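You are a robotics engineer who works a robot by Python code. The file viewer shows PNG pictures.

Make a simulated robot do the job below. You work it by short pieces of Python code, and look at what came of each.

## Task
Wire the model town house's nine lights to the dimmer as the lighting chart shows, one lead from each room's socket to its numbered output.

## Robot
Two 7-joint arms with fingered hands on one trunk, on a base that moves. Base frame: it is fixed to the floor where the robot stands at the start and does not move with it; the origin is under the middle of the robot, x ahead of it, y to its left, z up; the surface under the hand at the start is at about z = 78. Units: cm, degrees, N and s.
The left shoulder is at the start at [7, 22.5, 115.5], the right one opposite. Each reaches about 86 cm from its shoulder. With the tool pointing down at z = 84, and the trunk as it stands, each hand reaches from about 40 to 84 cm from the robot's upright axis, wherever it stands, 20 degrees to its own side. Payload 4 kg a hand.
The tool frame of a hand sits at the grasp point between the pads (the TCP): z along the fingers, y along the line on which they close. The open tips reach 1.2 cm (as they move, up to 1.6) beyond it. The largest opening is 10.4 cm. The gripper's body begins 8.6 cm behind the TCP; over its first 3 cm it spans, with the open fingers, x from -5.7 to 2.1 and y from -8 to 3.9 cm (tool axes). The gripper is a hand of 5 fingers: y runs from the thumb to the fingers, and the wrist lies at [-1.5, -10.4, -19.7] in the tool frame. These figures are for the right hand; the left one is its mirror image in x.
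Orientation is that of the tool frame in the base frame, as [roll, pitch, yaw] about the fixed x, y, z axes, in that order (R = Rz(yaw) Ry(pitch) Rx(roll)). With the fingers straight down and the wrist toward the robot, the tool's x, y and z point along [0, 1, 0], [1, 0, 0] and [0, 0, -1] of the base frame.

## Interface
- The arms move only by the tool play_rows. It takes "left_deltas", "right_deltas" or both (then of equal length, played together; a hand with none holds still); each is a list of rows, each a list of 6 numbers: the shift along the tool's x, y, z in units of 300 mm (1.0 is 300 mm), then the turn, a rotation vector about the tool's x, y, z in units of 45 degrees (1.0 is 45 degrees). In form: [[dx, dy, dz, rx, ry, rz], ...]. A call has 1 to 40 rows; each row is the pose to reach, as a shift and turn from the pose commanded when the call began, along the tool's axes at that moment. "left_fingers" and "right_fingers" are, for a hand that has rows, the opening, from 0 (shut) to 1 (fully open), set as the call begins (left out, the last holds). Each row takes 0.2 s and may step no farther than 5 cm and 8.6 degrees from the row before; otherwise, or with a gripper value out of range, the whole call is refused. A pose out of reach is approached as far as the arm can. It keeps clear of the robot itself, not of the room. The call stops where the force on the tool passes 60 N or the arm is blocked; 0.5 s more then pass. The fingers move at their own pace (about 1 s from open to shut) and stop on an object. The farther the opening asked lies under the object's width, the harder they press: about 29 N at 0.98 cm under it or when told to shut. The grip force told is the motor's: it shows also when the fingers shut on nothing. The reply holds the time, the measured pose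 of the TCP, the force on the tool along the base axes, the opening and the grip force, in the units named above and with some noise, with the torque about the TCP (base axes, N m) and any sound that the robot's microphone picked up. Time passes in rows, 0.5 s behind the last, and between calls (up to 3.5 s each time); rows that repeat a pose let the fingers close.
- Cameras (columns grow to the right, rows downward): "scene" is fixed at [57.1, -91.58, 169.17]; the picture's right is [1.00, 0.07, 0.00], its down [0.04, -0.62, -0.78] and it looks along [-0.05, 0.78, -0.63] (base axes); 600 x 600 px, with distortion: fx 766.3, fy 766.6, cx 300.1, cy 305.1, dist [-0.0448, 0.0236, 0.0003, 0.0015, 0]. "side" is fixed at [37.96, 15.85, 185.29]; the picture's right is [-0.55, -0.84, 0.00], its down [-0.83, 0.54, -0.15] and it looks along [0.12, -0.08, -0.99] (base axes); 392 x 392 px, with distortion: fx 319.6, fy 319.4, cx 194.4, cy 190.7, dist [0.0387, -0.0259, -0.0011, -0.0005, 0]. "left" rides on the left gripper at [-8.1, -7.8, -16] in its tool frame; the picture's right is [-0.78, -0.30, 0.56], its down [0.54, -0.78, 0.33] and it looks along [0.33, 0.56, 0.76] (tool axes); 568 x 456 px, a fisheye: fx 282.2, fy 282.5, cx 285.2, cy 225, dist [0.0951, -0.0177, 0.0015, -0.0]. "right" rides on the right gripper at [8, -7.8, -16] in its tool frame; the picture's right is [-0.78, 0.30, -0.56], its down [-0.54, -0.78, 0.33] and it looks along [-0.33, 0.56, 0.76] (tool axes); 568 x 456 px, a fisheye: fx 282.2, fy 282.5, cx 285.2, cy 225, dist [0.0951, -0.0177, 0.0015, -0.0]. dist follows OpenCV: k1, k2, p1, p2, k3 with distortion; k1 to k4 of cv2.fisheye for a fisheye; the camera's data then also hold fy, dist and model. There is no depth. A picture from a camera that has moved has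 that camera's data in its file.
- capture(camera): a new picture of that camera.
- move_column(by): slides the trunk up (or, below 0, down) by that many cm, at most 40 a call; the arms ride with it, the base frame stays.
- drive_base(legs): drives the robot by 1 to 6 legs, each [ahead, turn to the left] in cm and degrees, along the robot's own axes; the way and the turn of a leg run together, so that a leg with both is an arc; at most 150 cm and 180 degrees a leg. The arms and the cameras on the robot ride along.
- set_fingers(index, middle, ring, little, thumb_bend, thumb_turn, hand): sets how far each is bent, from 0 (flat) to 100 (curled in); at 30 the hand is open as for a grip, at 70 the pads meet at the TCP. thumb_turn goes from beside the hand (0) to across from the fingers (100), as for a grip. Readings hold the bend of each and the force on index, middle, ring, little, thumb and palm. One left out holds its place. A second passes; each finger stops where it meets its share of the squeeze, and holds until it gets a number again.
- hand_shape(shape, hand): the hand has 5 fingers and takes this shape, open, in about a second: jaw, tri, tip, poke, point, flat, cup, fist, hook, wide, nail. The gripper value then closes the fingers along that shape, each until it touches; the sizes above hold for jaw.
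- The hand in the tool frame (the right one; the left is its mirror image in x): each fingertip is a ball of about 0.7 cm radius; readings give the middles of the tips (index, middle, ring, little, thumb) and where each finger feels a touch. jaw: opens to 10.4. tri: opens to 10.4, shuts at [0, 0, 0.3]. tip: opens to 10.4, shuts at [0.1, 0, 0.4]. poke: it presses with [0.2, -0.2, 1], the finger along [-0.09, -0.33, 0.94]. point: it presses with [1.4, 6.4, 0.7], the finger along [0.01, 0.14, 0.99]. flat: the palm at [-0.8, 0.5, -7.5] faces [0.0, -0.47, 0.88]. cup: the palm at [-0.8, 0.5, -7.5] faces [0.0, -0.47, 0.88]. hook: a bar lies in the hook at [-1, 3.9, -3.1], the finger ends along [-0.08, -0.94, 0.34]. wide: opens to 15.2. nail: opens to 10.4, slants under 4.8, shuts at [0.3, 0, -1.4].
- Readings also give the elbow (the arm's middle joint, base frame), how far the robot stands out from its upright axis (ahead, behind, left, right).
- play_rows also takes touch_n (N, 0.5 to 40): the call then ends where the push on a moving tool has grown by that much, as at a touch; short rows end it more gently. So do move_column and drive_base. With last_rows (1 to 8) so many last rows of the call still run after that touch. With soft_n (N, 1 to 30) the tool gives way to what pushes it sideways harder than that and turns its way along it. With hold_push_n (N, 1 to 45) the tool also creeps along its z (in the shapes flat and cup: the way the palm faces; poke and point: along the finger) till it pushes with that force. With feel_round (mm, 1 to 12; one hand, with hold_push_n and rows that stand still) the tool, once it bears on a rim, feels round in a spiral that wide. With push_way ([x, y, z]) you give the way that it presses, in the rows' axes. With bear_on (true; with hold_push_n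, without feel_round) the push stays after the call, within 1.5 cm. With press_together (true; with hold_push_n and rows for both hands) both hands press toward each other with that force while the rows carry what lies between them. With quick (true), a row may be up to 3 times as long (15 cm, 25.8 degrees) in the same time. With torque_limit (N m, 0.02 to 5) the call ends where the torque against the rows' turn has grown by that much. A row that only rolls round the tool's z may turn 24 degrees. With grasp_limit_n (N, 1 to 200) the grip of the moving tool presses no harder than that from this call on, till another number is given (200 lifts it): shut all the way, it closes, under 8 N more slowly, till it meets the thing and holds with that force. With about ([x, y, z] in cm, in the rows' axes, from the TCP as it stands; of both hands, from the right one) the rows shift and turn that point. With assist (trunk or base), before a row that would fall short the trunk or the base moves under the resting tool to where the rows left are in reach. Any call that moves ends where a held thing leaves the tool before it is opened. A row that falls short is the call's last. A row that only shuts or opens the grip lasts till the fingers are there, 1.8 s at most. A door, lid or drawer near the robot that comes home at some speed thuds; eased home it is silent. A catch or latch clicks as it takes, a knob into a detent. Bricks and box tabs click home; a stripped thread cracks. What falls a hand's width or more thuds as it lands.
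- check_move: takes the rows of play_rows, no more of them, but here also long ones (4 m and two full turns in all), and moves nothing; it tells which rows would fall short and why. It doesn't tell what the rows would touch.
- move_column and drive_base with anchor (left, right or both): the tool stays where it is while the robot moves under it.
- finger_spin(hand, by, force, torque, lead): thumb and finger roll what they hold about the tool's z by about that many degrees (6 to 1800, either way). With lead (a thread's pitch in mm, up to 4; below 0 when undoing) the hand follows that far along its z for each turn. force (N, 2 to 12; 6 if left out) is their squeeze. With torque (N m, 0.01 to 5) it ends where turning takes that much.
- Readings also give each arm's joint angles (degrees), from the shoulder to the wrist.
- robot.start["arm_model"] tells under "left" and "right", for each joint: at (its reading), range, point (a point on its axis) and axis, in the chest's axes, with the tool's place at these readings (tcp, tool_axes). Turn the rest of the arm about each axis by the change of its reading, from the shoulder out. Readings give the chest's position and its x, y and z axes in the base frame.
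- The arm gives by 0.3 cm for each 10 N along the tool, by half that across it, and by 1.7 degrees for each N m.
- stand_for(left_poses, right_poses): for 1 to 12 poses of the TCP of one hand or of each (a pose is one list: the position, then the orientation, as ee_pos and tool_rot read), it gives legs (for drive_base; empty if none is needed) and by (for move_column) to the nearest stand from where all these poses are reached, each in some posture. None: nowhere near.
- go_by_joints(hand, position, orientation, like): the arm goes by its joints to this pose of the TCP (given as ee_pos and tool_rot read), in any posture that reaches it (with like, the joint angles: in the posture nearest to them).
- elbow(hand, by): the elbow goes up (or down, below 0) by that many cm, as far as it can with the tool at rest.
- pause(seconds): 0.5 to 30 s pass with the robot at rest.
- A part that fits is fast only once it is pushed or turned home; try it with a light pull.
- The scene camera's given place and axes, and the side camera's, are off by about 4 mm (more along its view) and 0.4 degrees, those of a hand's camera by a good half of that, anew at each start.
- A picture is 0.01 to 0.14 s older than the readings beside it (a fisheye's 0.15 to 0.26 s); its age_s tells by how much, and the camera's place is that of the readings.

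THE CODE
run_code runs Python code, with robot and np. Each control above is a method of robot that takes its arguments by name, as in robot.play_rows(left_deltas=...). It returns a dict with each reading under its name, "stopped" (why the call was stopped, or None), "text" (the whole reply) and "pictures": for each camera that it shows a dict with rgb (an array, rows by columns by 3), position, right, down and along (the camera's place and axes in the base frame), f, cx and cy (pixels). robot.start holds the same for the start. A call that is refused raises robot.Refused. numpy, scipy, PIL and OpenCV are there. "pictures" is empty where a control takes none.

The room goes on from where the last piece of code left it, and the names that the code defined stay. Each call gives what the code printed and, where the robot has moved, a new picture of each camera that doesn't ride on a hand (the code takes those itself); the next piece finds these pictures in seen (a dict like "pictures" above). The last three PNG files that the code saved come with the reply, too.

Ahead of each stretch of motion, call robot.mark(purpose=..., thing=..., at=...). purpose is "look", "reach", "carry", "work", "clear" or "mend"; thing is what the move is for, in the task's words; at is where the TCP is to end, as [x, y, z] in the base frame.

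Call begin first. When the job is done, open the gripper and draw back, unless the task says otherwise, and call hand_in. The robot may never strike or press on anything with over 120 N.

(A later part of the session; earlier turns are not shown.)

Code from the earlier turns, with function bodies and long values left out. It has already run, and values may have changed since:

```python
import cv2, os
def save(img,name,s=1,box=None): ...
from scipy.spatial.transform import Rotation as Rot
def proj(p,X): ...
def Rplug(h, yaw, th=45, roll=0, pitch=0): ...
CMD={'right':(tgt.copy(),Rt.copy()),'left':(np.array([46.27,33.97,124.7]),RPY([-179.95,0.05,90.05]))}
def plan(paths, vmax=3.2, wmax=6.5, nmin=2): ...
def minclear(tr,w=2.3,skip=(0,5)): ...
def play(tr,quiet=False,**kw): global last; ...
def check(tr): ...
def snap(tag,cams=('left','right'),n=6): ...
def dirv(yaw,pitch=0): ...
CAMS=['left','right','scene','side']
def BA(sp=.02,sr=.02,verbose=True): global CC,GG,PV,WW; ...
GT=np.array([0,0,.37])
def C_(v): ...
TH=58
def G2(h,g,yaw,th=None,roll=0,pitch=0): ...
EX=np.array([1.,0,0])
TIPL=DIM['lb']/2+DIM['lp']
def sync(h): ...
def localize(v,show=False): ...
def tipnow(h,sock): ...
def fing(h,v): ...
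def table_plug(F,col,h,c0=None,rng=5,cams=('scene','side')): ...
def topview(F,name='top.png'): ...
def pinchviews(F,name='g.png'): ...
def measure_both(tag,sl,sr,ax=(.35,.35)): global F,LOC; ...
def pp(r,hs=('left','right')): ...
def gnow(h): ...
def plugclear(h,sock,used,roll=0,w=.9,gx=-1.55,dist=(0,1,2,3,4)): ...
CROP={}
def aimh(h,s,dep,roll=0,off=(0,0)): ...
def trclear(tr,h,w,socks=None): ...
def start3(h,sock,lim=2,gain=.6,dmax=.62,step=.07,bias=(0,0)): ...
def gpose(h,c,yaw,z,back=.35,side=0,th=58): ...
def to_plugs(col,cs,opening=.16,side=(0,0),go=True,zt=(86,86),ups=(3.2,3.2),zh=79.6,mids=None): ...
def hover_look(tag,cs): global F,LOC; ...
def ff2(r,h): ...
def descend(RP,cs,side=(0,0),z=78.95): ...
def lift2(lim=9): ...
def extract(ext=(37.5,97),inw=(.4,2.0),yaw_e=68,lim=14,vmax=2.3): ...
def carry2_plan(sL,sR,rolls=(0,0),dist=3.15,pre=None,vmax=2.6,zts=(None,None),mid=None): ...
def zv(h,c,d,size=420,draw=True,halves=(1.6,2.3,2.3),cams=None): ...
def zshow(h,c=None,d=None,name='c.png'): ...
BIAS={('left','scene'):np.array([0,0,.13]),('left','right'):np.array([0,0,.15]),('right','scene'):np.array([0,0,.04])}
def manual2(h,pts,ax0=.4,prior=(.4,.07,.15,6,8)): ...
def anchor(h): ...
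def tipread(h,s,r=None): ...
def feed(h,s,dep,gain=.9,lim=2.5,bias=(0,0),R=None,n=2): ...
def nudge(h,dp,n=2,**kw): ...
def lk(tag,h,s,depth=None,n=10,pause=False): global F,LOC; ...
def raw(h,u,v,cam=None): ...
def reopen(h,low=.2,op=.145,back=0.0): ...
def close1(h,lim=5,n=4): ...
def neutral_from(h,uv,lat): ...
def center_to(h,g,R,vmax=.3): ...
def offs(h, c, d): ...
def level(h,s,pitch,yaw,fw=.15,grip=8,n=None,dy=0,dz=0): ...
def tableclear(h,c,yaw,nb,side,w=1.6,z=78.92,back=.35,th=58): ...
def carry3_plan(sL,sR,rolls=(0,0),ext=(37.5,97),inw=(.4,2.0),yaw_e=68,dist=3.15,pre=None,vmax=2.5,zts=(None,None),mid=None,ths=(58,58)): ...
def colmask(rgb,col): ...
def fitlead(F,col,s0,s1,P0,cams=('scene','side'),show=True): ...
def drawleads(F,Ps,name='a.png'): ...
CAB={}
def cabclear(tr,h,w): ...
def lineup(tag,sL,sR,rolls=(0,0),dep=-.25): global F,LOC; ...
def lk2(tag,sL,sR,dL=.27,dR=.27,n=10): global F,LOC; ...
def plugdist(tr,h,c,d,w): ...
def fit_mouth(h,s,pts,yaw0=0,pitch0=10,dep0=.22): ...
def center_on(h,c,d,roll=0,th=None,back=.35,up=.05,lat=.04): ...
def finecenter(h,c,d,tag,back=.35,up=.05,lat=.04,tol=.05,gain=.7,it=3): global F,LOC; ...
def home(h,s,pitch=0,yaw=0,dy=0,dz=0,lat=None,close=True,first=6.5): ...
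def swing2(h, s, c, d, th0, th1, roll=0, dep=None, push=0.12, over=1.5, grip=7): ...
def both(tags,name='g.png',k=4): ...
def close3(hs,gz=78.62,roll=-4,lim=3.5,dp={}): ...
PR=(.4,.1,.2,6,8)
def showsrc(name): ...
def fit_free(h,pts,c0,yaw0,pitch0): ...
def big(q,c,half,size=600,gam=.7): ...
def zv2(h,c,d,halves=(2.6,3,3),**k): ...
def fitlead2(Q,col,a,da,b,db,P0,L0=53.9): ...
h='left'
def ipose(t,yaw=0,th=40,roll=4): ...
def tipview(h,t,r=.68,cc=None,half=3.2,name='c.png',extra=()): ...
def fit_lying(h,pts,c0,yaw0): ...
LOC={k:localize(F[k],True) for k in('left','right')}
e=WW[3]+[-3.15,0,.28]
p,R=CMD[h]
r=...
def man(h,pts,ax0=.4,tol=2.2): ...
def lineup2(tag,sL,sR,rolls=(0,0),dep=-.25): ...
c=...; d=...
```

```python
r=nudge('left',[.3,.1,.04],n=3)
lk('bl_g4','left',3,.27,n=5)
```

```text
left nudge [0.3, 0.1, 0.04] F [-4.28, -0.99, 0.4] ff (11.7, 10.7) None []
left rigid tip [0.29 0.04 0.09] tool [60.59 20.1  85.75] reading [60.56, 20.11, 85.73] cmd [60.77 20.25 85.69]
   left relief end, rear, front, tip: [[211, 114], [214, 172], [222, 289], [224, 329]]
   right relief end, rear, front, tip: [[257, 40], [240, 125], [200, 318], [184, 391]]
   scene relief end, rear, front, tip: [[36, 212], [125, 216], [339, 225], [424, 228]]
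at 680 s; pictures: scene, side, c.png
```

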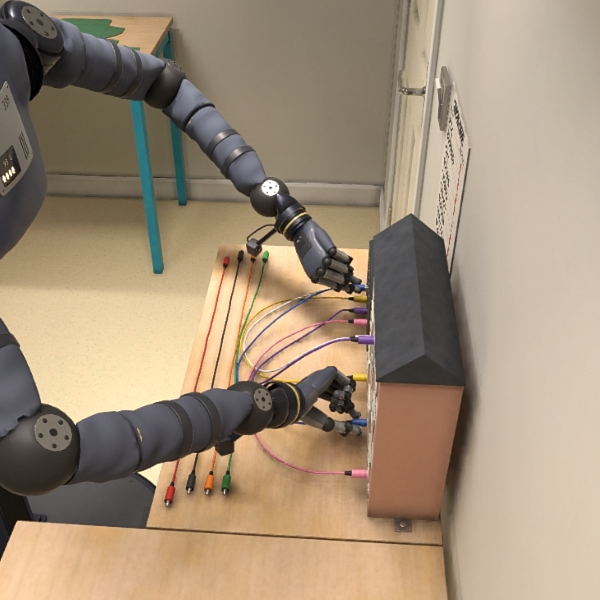

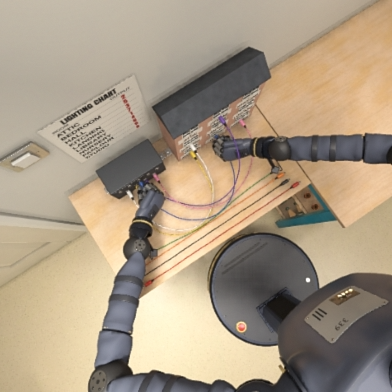

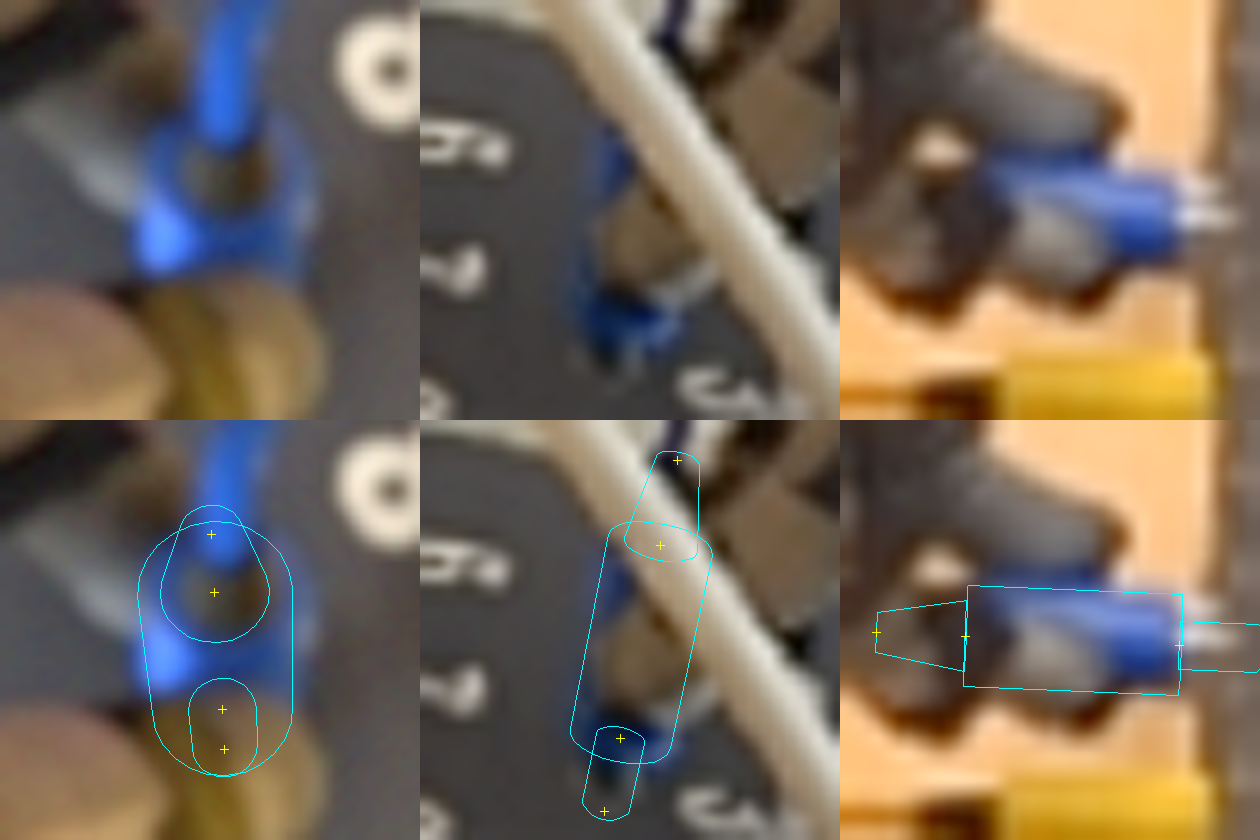

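```python
def reopen2(h,s,droop=9,op=.15,roll=0,th=None,yaw=0,lead=-.1):
    q,pt,Rt=LOC[h]; p,R=CMD[h]; o=WW[s]+[.08,0,0]; d=dirv(yaw,droop); c=o+d*(.19-TIPL)
    R2=Rplug(h,yaw,TH+droop*.7 if th is None else th,roll); u=np.cross(d,R2[:,1]); u*=np.sign(u[2]); g=c-d*.35+u*.05-R2[:,1]*.04
    p2=g-R2@GT+[0,0,lead*.5]; Rm=Rot.from_matrix([R,R2]).mean().as_matrix(); print('move G',(g-(pt+Rt@GT)).round(2))
    r=play({h:[(p,R),(p,R),((p+p2)/2,Rm),(p2,R2),(p2,R2)]},quiet=True,grasp_limit_n=5,**fing(h,op)); print(h,'open',r[h+'_gripper_width'],ff2(r,h)); return c,d
c,d=reopen2('left',3)
F=snap('bl_g5',('left','right','scene'),4); LOC={k:localize(F[k]) for k in('left','right')}
zshow('left',c,d); offs('left',c,d)
```

```text
move G [-0.05  0.1  -0.74]
left open 1.86 (0.0, 0.1)
   left relief end, rear, front, tip: [[214, 103], [214, 164], [215, 290], [216, 332]]
   right relief end, rear, front, tip: [[222, 31], [220, 117], [215, 315], [213, 390]]
   scene relief end, rear, front, tip: [[38, 242], [127, 235], [340, 217], [424, 210]]
   plug from G: across -0.09 (want .04) up -0.10 (want -.05) pinch behind middle 0.42
at 683 s; pictures: scene, side, c.png
```

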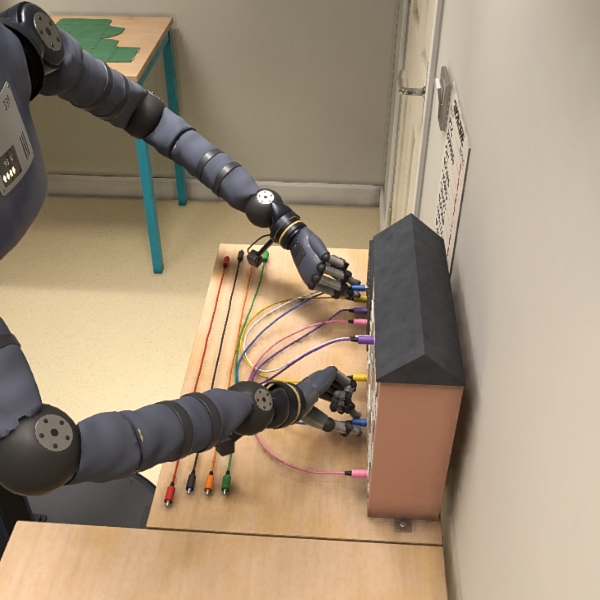

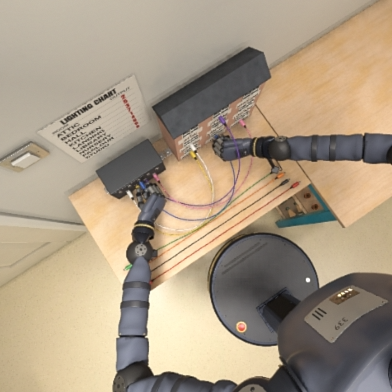

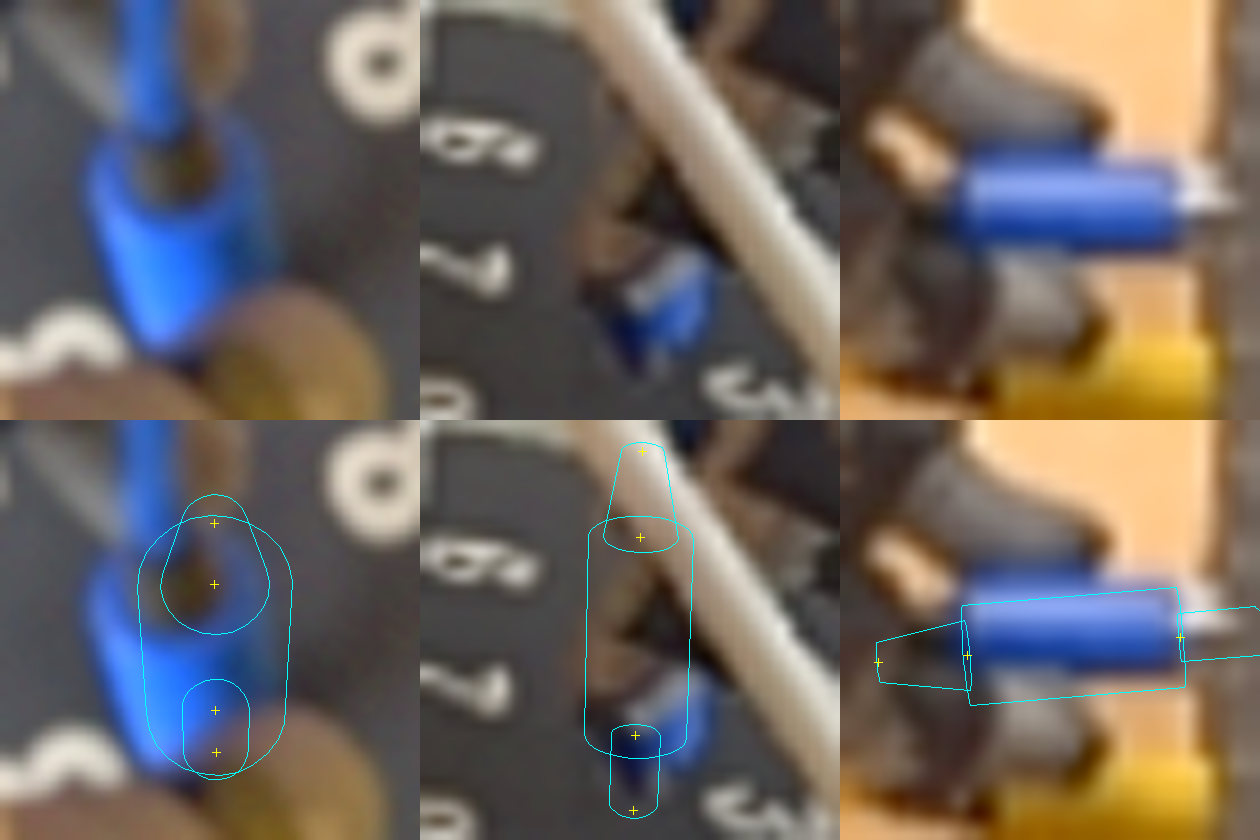

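```python
c,d=fit_mouth('left',3,[('left',-1.2,172,168,4),('left',-2.2,153,110,10),('scene',1.2,340,203,5),('scene',-1.2,125,204,6)],0,3,.27)
yw,pt_=np.degrees([np.arctan2(d[1],d[0]),np.arcsin(d[2])]); print(yw,pt_)
assert abs(yw)<10 and -2<pt_<12
robot.mark(purpose='reach',thing='the blue plug in the mouth of output 3',at=list(c))
center_on('left',c,d,0,58+pt_)
F['left']=snap('bl_g6',('left',),5)['left']; LOC['left']=localize(F['left'])
finecenter('left',c,d,'bl_g7',it=2)
F=snap('bl_g8',('left','right','scene'),4); LOC={k:localize(F[k]) for k in('left','right')}
zshow('left',c,d); offs('left',c,d)
```

```text
res [-0.2  0.2  0.1 -0.  -0.1  0.1  0.   0.5  0.1  0.  -0.1  0.   0. ] c [61.18 20.13 85.01] yaw,pitch 1.2 3.3 depth 0.26 rear-axis [-0.07 -0.18]
1.219913574820224 3.3191655215436957
move G [0.06 0.08 0.19]
(0.1, 0.0)
   error along -0.01 across 0.03 up 0.02
   left relief end, rear, front, tip: [[205, 111], [212, 172], [227, 297], [232, 339]]
   right relief end, rear, front, tip: [[253, 34], [241, 118], [214, 312], [203, 386]]
   scene relief end, rear, front, tip: [[35, 234], [125, 232], [339, 229], [424, 227]]
   plug from G: across 0.07 (want .04) up -0.03 (want -.05) pinch behind middle 0.33
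at 684 s; pictures: scene, side, c.png
```

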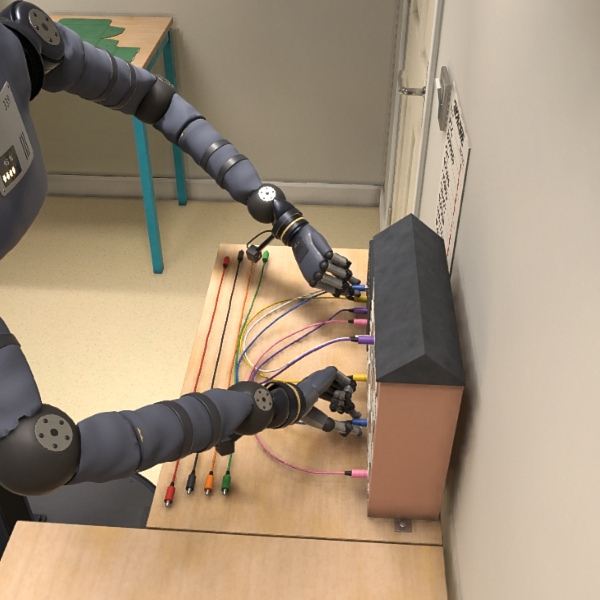

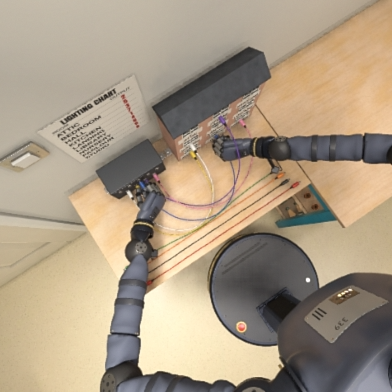

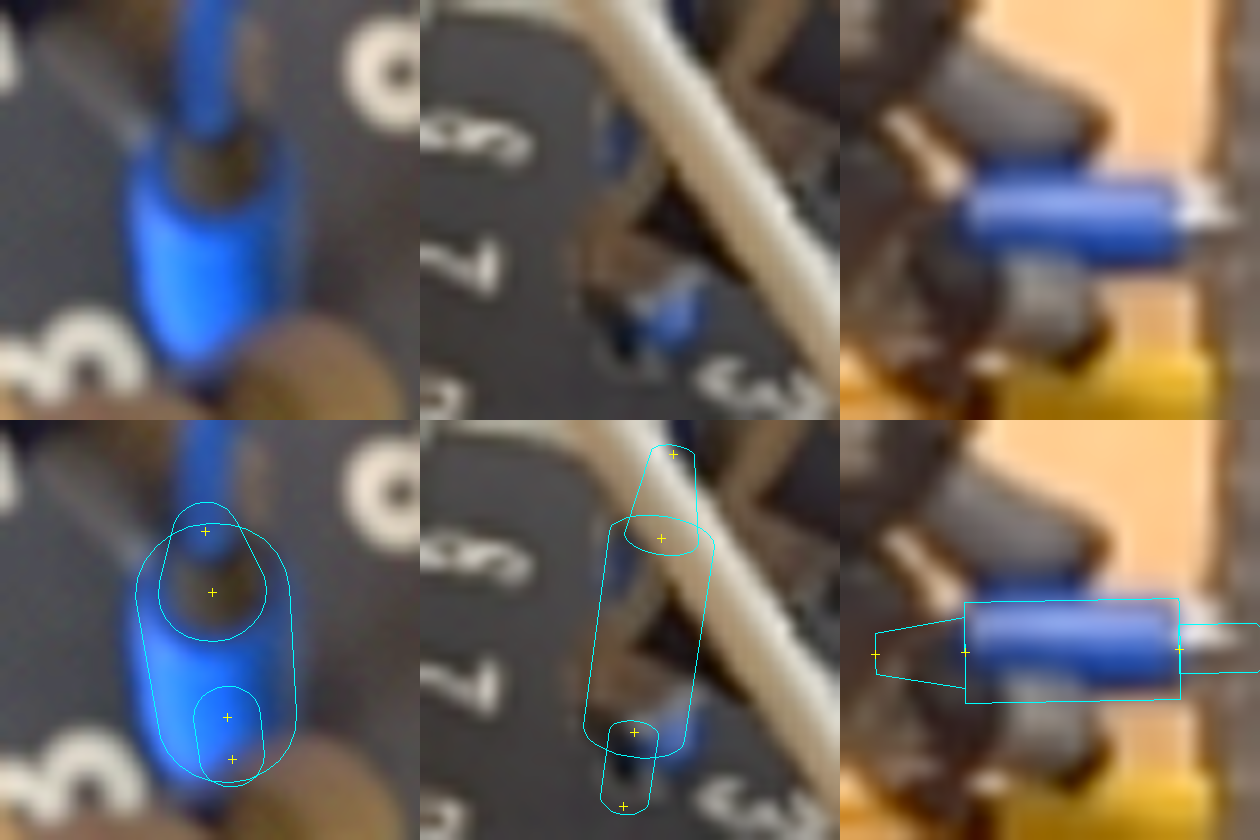

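```python
ok=home('left',3,pitch=3.3,yaw=-1.2); print(ok)
lk('bl_g9','left',3,.95,n=6)
```

```text
left closed (5.0, 4.3) [-0.14, -0.26, -0.07]
left press: moved [0.18 0.03 0.23] F [-2.9, -0.5, -1.2] g 12.4 ff 12.6 11.1 ang [18, 6] tips [0.02, 0.89, 0.36] [0.0, -1.28, 0.3] ['stopped in row 7 (left hand): the force on the tool changed by as much']
left press: moved [ 0.53 -0.09  0.02] F [-4.3, -0.6, 0.4] g 20.6 ff 20.5 19.6 ang [-9, -4] tips [-0.26, 0.88, 0.45] [-0.12, -1.08, 0.16] ['heard: snap', 'stopped in row 14 (left hand): the force on the tool changed by as muc']
left tug: force [4.39, -1.96, -0.92] pos [61.33, 20.28, 85.43]
True
left rigid tip [ 0.78  0.17 -0.27] tool [61.08 20.31 85.41] reading [61.28, 20.35, 85.36] cmd [61.   20.   85.41]
   left relief end, rear, front, tip: [[212, 109], [218, 169], [231, 293], [235, 335]]
   right relief end, rear, front, tip: [[263, 36], [245, 124], [203, 326], [186, 402]]
   scene relief end, rear, front, tip: [[32, 215], [121, 218], [336, 227], [421, 231]]
at 693 s; pictures: scene, side, c.png
```

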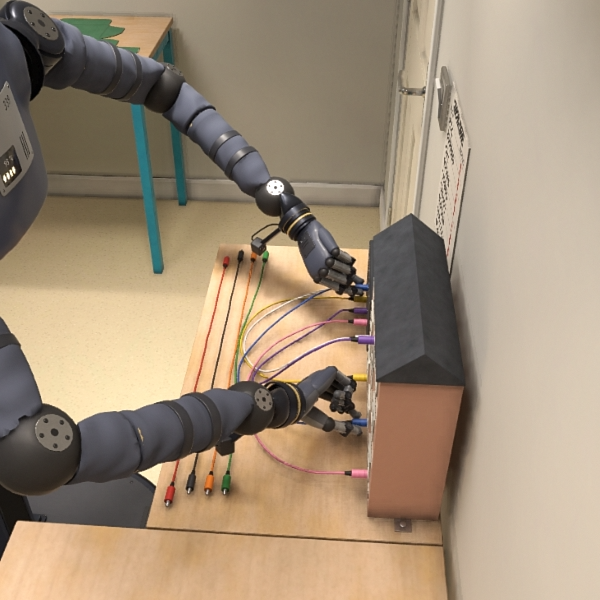

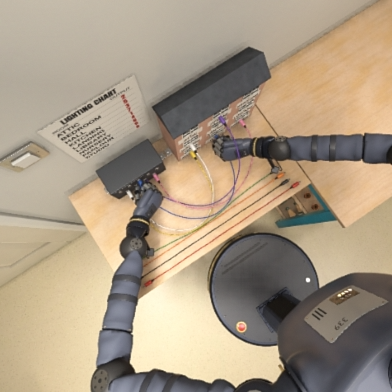

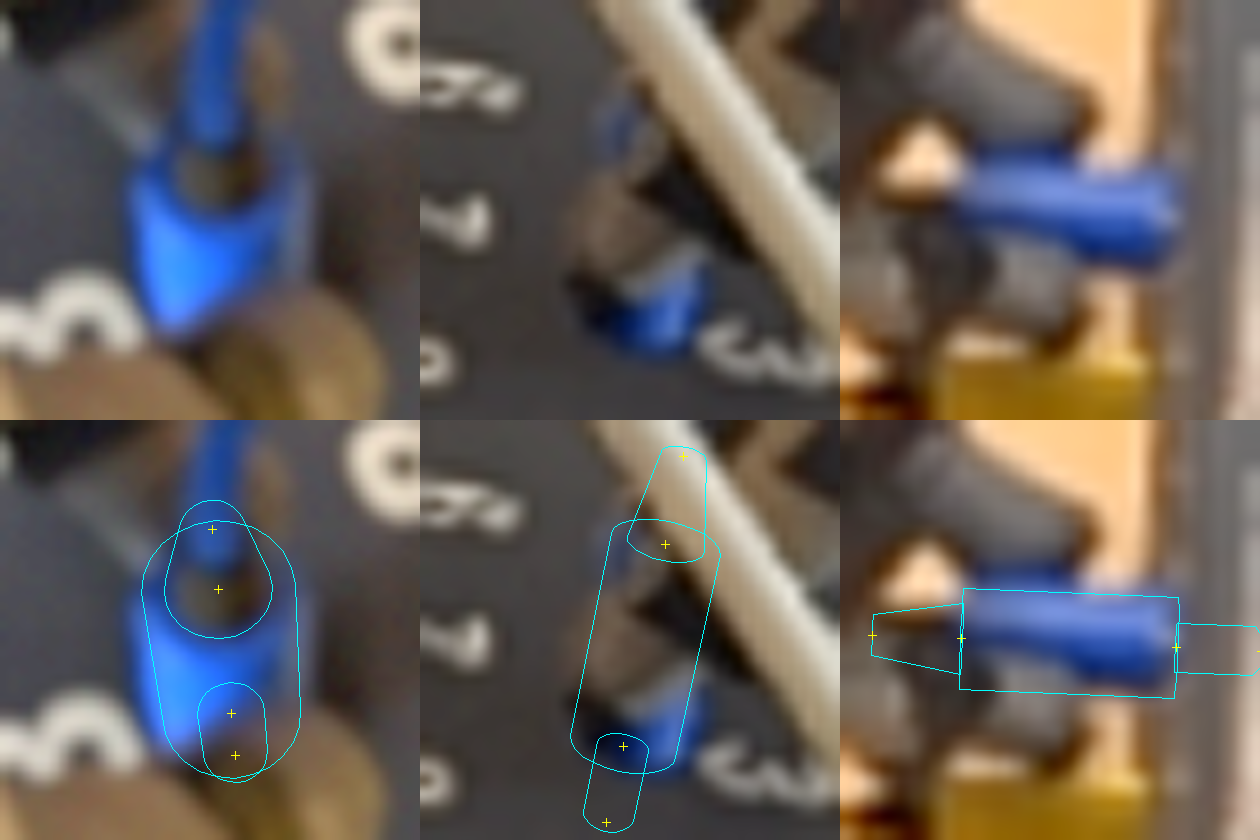

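```python
F=snap('gr0',CAMS,10); LOC={k:localize(F[k]) for k in('left','right')}
topview(F,'a.png')
for col,hh,c0 in(('green','left',(42.2,38.0)),('green','right',(42.1,-20.2)),('orange','left',(39.9,38.05)),('orange','right',(39.9,-20.5)),('black','left',(37.05,38.15)),('black','right',(37,-20.4))):
    table_plug(F,col,hh,[c0[0],c0[1],78.57],3)
Q=[C_(F['scene']),C_(F['side'])]
for col,s0,s1 in(('blue','HALL',3),('purple','STUDIO',8),('yellow','KITCHEN',7),('white','NURSERY',6),('pink','PARLOUR',9)):
    P0=CAB[col][11:80:11].copy()
    if col=='blue': P0[-1]=[52,19.8,82.3]; P0[-2]=[46.5,17.5,79.5]
    CAB[col]=fitlead2(Q,col,WW[s0]+[-3.4,0,0],EX*1.,WW[s1]+[-3.4,0,0],EX*1.,P0)
def showcab(name='b.png'):
    q=C_(F['scene']); sc=4; im=cv2.resize(q['rgb'][230:520,150:400],None,fx=sc,fy=sc,interpolation=cv2.INTER_CUBIC)
    for col,P in CAB.items():
        for uv in proj(q,P)[::2]: cv2.circle(im,tuple(((uv-[150,230]+.5)*sc).astype(int)),1,(0,0,0) if col!='blue' else (0,255,255),-1)
    save(im,name)
showcab()
```

```text
green left scene [42.28 38.06 78.57] 89.9 0.32
   green left side [42.39 37.54 78.57] 97.9 0.56
   green right scene [ 42.36 -20.2   78.57] -90.1 0.18
   green right side [ 42.52 -20.08  78.57] -84.1 0.39
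   orange left scene [39.86 38.1  78.57] 92.0 0.21
   orange left side [40.55 35.65 78.57] 72.0 0.43
   orange right scene [ 39.9  -20.5   78.57] -90.0 0.09
   orange right side [ 39.9  -20.48  78.57] -92.0 0.15
   black left scene [37.19 38.11 78.57] 90.0 0.39
   black left side [37.29 40.78 78.57] 78.0 0.54
   black right scene [ 37.19 -20.4   78.57] -90.0 0.49
   black right side [ 37.18 -20.44  78.57] -92.0 0.27
blue length 54.8
purple length 54.1
yellow length 54.4
white length 54.6
pink length 54.0
at 693 s; pictures: a.png, b.png
```

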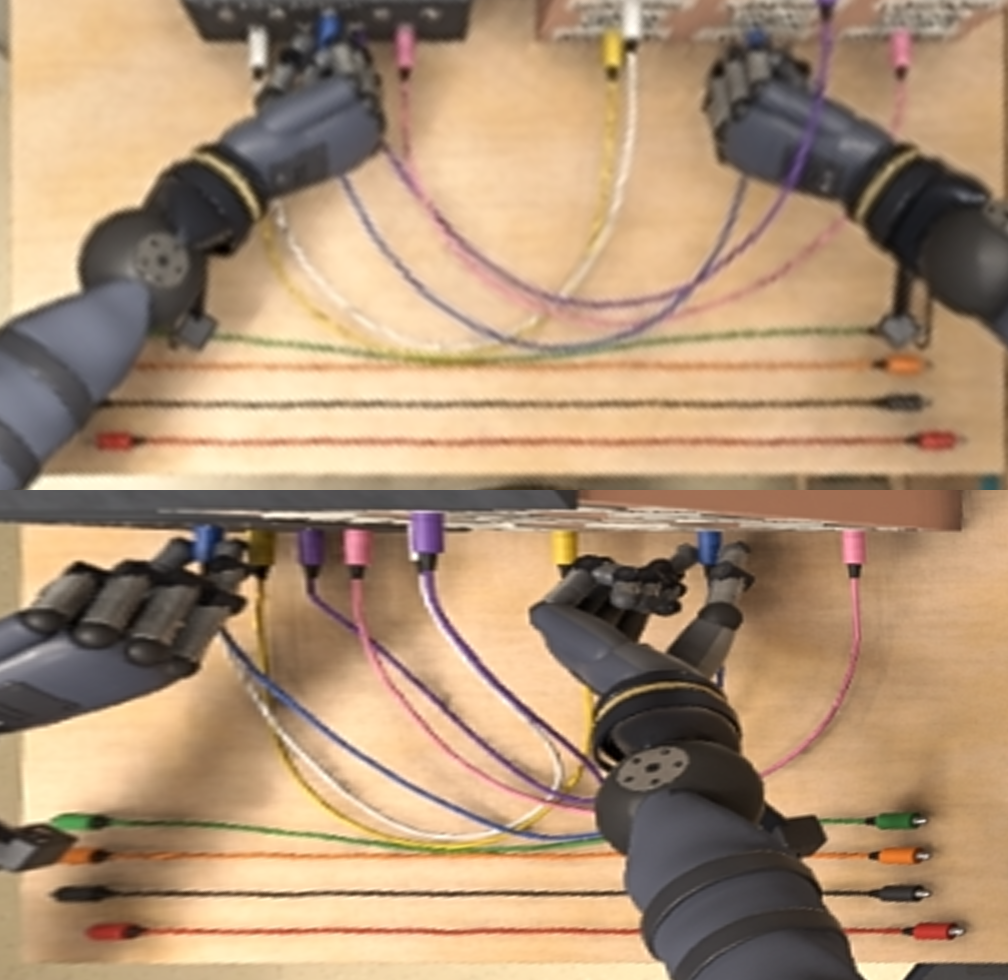

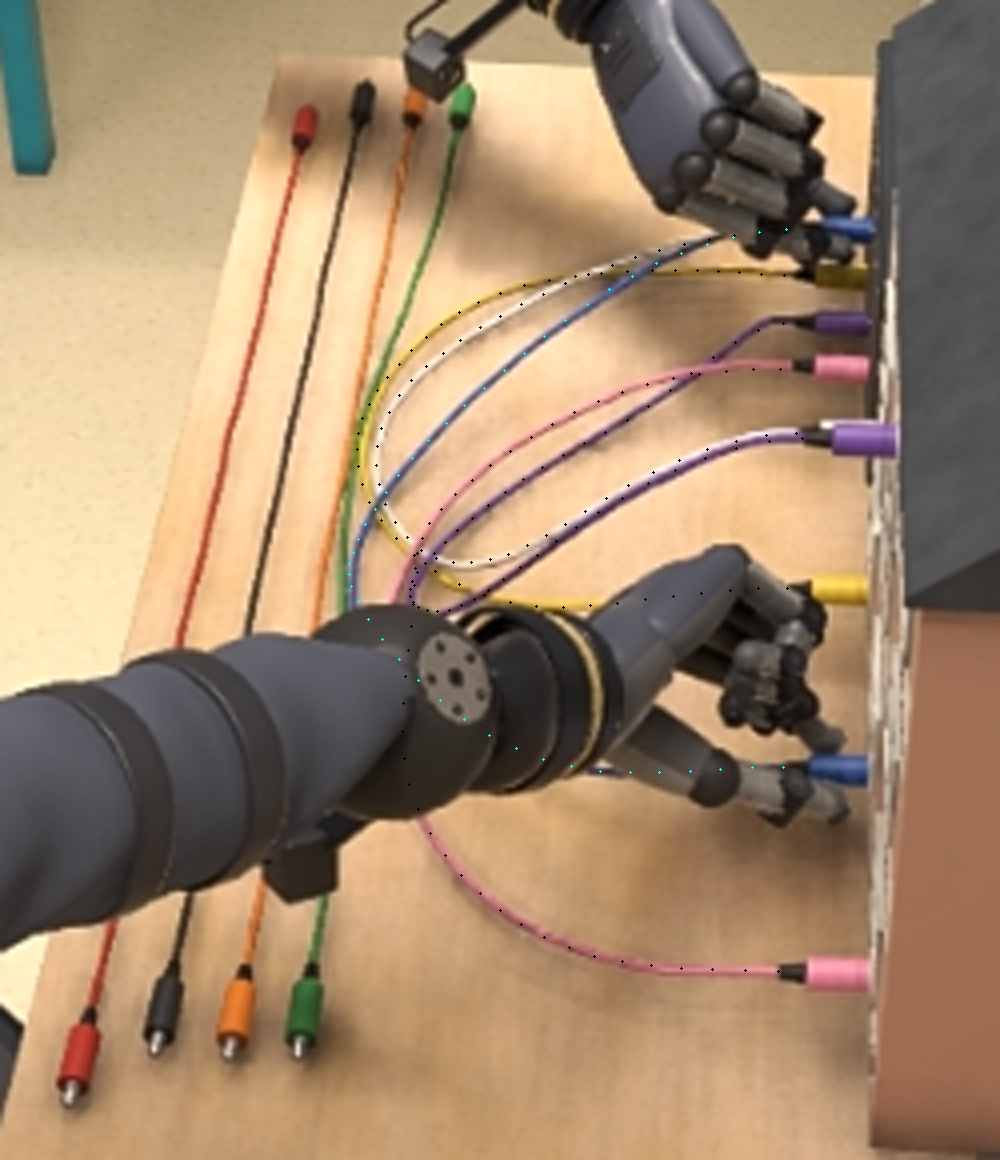

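```python
sync('left'); sync('right')
CS={'left':([42.3,38.0],90),'right':([42.33,-20.2],-90)}; SIDE=(.33,.33)
tr=to_plugs('green',CS,opening=.165,side=SIDE,zh=79.85,go=False,ups=(3.0,2.6),mids=(None,[52,-17.5,85]))
for hh in tr: print(hh,cabclear({hh:tr[hh][2:]},hh,1.7))
```

```text
23 {'left': {'dimmer': (2.51, 1, 0), 'table': (1.54, 1, 21)}, 'right': {'house': (2.51, 11, 0), 'table': (1.54, 1, 21)}} every row is in reach [(2.29, 3, 'cable', 0), (-0.8, 'STUDIO', 'cable', 2)]
left {}
right {'purple': (-0.7, 4, [52.0, -9.0, 94.0])}
at 693 s; pictures: scene, side
```

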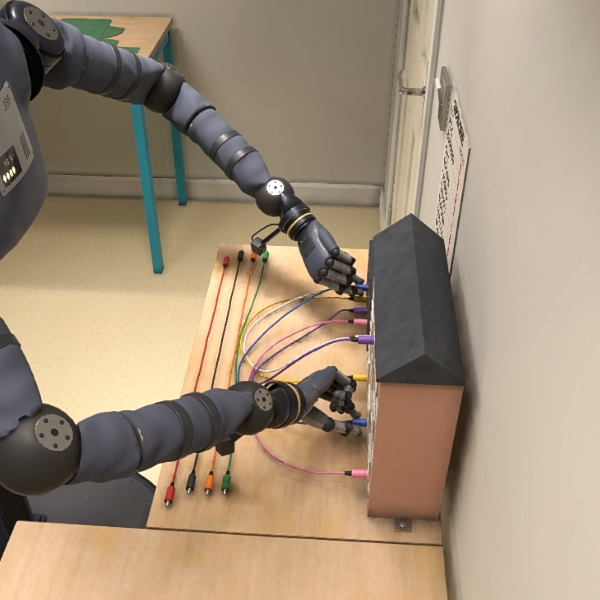

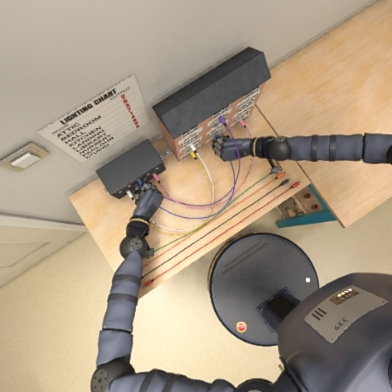

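```python
def to_plugs2(col,cs,outs,mids,side,zh=79.85,yaws=(55,55),ths=(56,56)):
    W={}
    for k,(hh,sg) in enumerate((('left',1),('right',-1))):
        c,yaw=cs[hh]; p,R=CMD[hh]; g=gpose(hh,c,yaw,zh,side=side[k])
        W[hh]=[(p+np.array(o,float),R) for o in outs[k]]+[(np.array(mids[k],float),Rplug(hh,sg*yaws[k],ths[k])),(g[0]+[0,0,2.6],g[1]),g]
    tr=plan(W,vmax=2.6,wmax=6.5)
    for hh in tr: tr[hh]=tr[hh]+[tr[hh][-1]]
    c=check(tr); print(len(tr['left']),minclear(tr,1.7),c,[trclear({hh:tr[hh][2:]},hh,1.7) for hh in tr],[cabclear({hh:tr[hh][1:]},hh,1.7) for hh in tr]); return tr,'every row' in c
tr,ok=to_plugs2('green',CS,outs=([[-.3,0,1.2],[-2.2,.3,3.0]],[[-.25,0,1.3],[-1.2,-2.4,2.0]]),mids=([50,31,87],[53,-19,84.2]),side=SIDE,yaws=(55,45))
```

```text
25 {'left': {'dimmer': (2.49, 1, 0), 'table': (1.54, 1, 23)}, 'right': {'house': (2.47, 11, 0), 'table': (1.54, 1, 23)}} every row is in reach [(2.18, 3, 'body', 0), (-0.92, 'STUDIO', 'cable', 1)] [{}, {'purple': (1.29, 0, [53.0, -9.0, 94.0]), 'blue': (1.23, 1, [60.0, -9.0, 81.0])}]
at 693 s; pictures: scene, side
```

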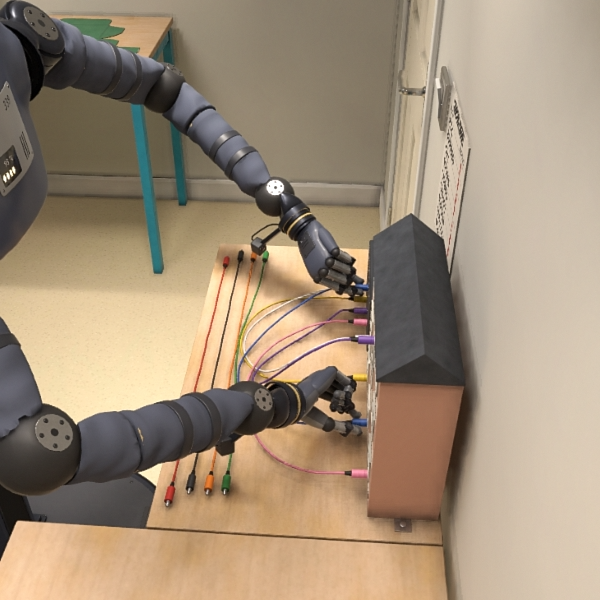

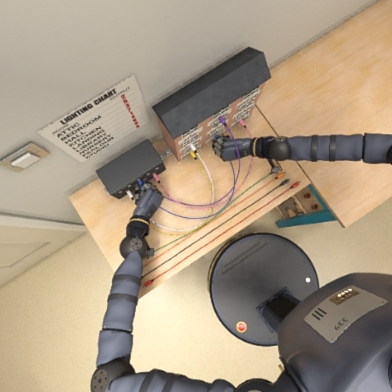

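```python
robot.mark(purpose='reach',thing='the green lead',at=list(tr['right'][-1][0]))
r=play(tr,left_fingers=.165,right_fingers=.165,grasp_limit_n=3.5,quiet=True); pp(r)
RP=hover_look('gr1',CS)
```

```text
left pos [42.79, 37.43, 79.6] w 1.7 g 0.0 ff 0.0 0.1 ang None tips [-0.18, 1.54, 0.38] [-0.03, -1.55, 0.27] F [-0.3, 0.6, -0.3] None
right pos [42.88, -19.37, 79.84] w 1.87 g 0.1 ff 0.1 0.1 ang None tips [-0.04, 1.63, 0.45] [-0.05, -1.74, 0.29] F [0.7, 0.1, -0.3] None
  inhand left ax,lat,up,yaw,pitch [ 0.04  0.07  0.01  4.55 -0.24] sd [0.03 0.02 0.01 0.54 0.33]
   left plug [42.37 38.04 78.58] 85.5 tool [42.85 37.37 79.66] cmd [42.71 37.34 79.85] meas [42.79, 37.41, 79.61]
  inhand right ax,lat,up,yaw,pitch [0.05 0.06 0.01 2.02 0.32] sd [0.03 0.01 0.01 0.38 0.28]
   right plug [ 42.39 -20.25  78.58] -88.0 tool [ 42.91 -19.48  79.89] cmd [ 42.74 -19.54  79.85] meas [42.87, -19.36, 79.87]
at 699 s; pictures: scene, side, a.png, g.png
```

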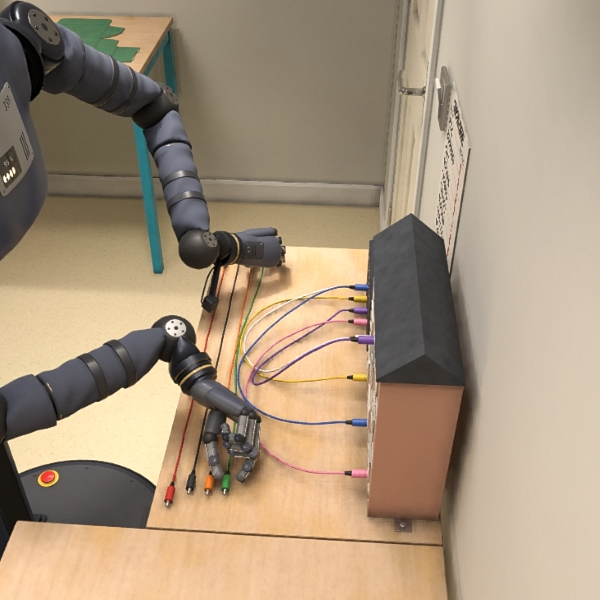

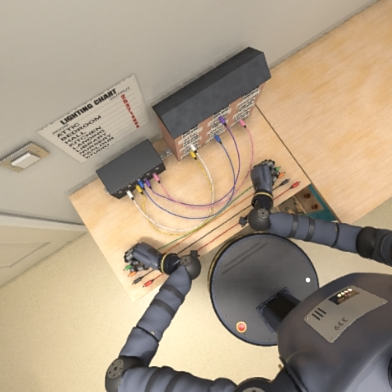

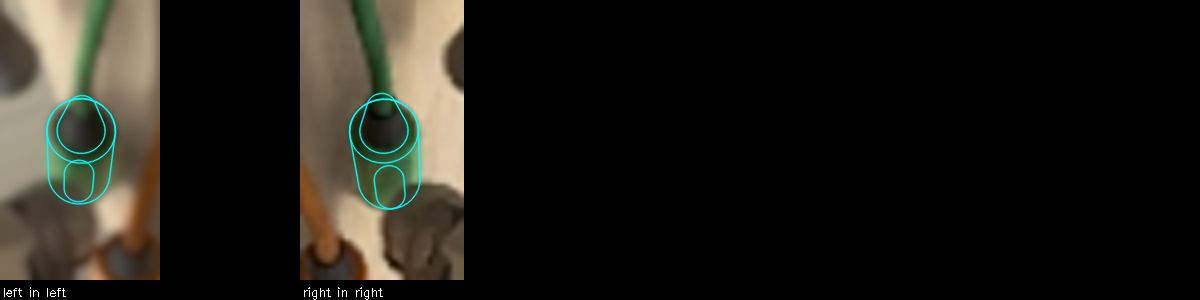

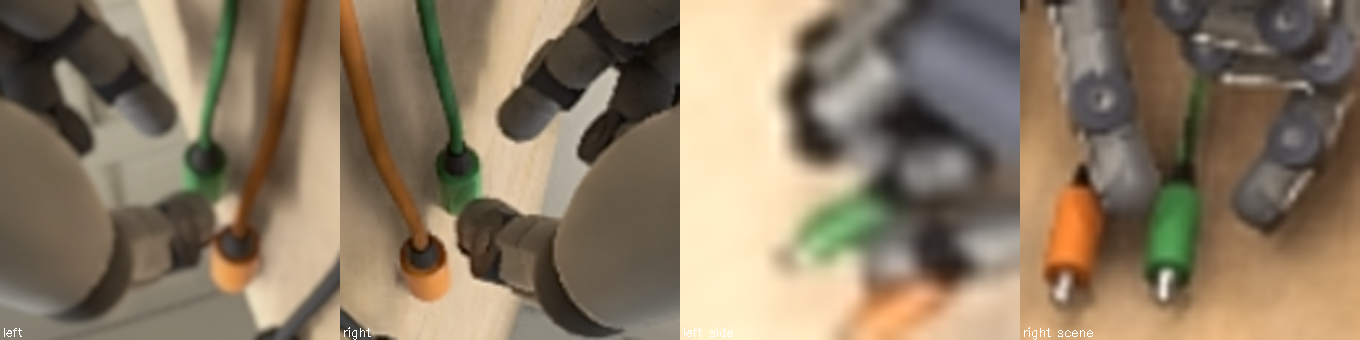

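```python
r=descend(RP,CS,SIDE)
F=snap('gr2',('left','right'),5); LOC={k:localize(F[k]) for k in('left','right')}
for hh in LOC: print(hh,LOC[hh][1].round(2),CMD[hh][0].round(2))
r=close3(['left','right'])
F=snap('gr3',CAMS,4); pinchviews(F)
```

```text
left down [42.84, 37.34, 79.14] ff (0.0, 0.2) F [0.4, -0.3, -1.0] ang None
right down [42.76, -19.67, 79.04] ff (0.0, 0.2) F [-1.1, 0.3, 0.3] ang None
left [42.81 37.32 79.12] [42.78 37.37 78.96]
right [ 42.8  -19.7   79.06] [ 42.8  -19.58  78.96]
left pos [42.73, 37.19, 78.95] w 0.81 g 2.8 ff 2.8 4.0 ang [2, 41] tips [-0.07, 1.24, 0.48] [0.16, -1.03, 0.28] F [0.16, 0.24, 1.3] None
right pos [42.56, -19.64, 78.89] w 0.81 g 3.8 ff 5.0 4.5 ang [32, 23] tips [0.06, 1.13, 0.43] [-0.16, -1.11, 0.25] F [-0.59, 0.19, 2.6] None
at 701 s; pictures: scene, side, g.png
```

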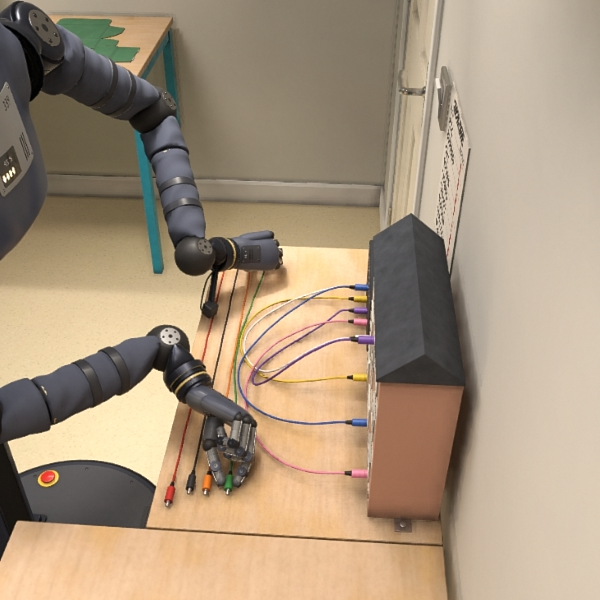

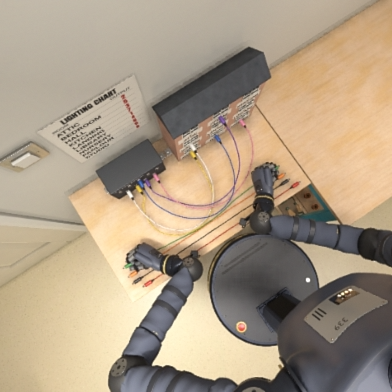

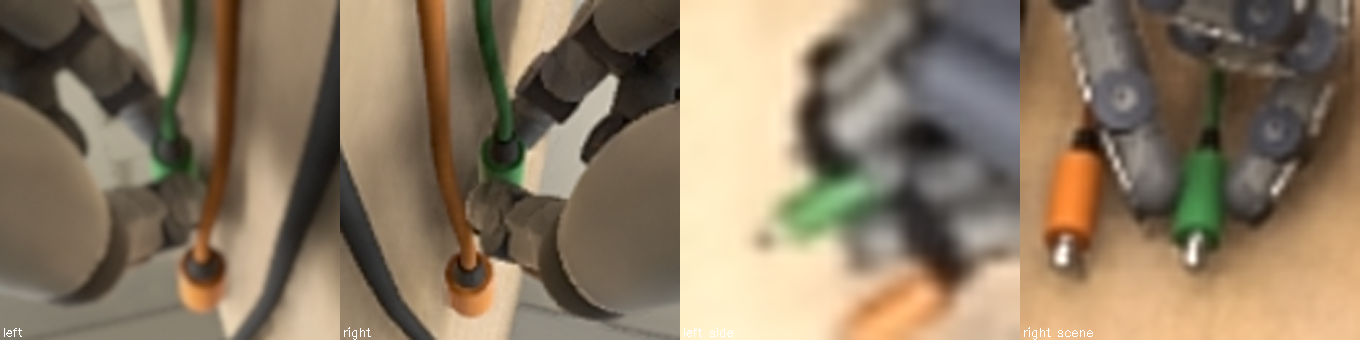

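```python
robot.mark(purpose='carry',thing='the green lead to output 2 and the attic',at=list(WW['ATTIC']+[-3.15,0,.28]))
ok=lift2(lim=10); print(ok)
if ok: r=extract(lim=11)
```

```text
left pos [42.73, 36.52, 80.57] w 0.8 g 4.2 ff 4.2 4.3 ang [-7, 0] tips [-0.07, 1.24, 0.48] [-0.02, -1.05, 0.32] F [-1.3, -0.8, -0.1] None
right pos [42.69, -18.87, 80.5] w 0.82 g 4.7 ff 4.3 4.5 ang [12, 7] tips [0.09, 1.08, 0.36] [-0.09, -1.07, 0.28] F [-0.1, 0.4, -0.2] None
True
10 every row is in reach
left pos [37.28, 36.13, 97.16] w 0.76 g 4.9 ff 4.5 4.4 ang [0, 10] tips [-0.07, 1.24, 0.48] [0.08, -1.07, 0.39] F [-0.6, 0.0, -0.5] None
right pos [37.33, -17.13, 97.47] w 0.75 g 5.1 ff 4.7 4.6 ang [-1, 6] tips [0.09, 1.19, 0.4] [-0.18, -0.97, 0.32] F [-0.4, 0.0, -1.3] None
[array([ 40.,  74., -92., 144., -22., -96.,  41.]), array([  -1.,   16.,  -54.,  134.,  -57., -100.,   -8.])]
at 705 s; pictures: scene, side
```

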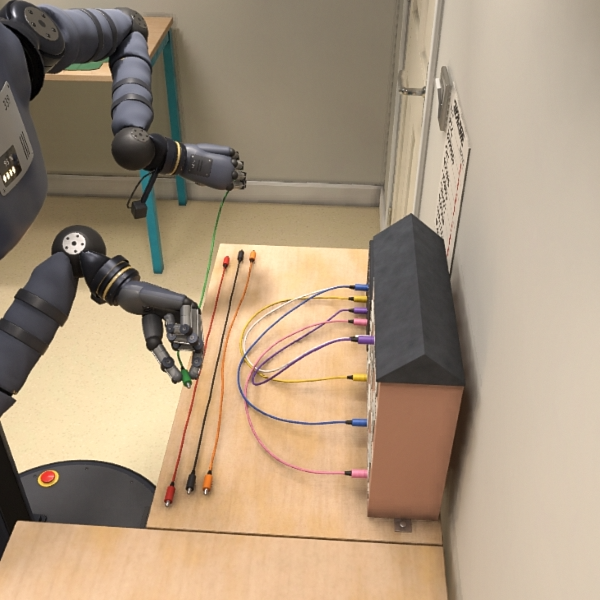

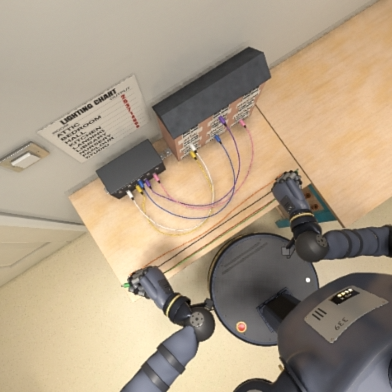

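```python
for ro in (0,-4,-8,-12): print(ro,plugclear('left',2,[3,6,7,8],roll=ro),plugclear('left',2,[3,6,7,8],roll=ro,w=1.6,gx=-2.2))
tr,ok=carry2_plan(2,'ATTIC',(-8,0),mid=(None,[43,-8,102]),pre=(None,np.array([-5,-.8,2.0])))
for hh in tr: print(hh,cabclear(tr,hh,.8))
D=[np.linalg.norm(a[0]-b[0]) for a,b in zip(tr['left'],tr['right'])]; print(np.round(D))
```

```text
0 (0.38, 3, 'body', 33) (0.22, 3, 'body', 1)
-4 (0.5, 3, 'body', 31) (0.37, 3, 'body', 1)
-8 (0.61, 3, 'body', 31) (0.53, 3, 'body', 1)
-12 (0.73, 3, 'body', 31) (0.7, 3, 'body', 31)
18 {'left': {'dimmer': (3.77, 1, 16)}, 'right': {'house': (3.77, 1, 16), 'roof': (3.5, 11, 16)}} every row is in reach [(1.0, 3, 'cable', 16), (6.6, 'STUDIO', 'cable', 16)]
left {'blue': (1.04, 16, [59.0, 20.0, 85.0])}
right {}
[52. 50. 48. 45. 43. 40. 38. 35. 33. 31. 29. 27. 27. 26. 26. 26. 26. 26.]
at 705 s; pictures: scene, side
```

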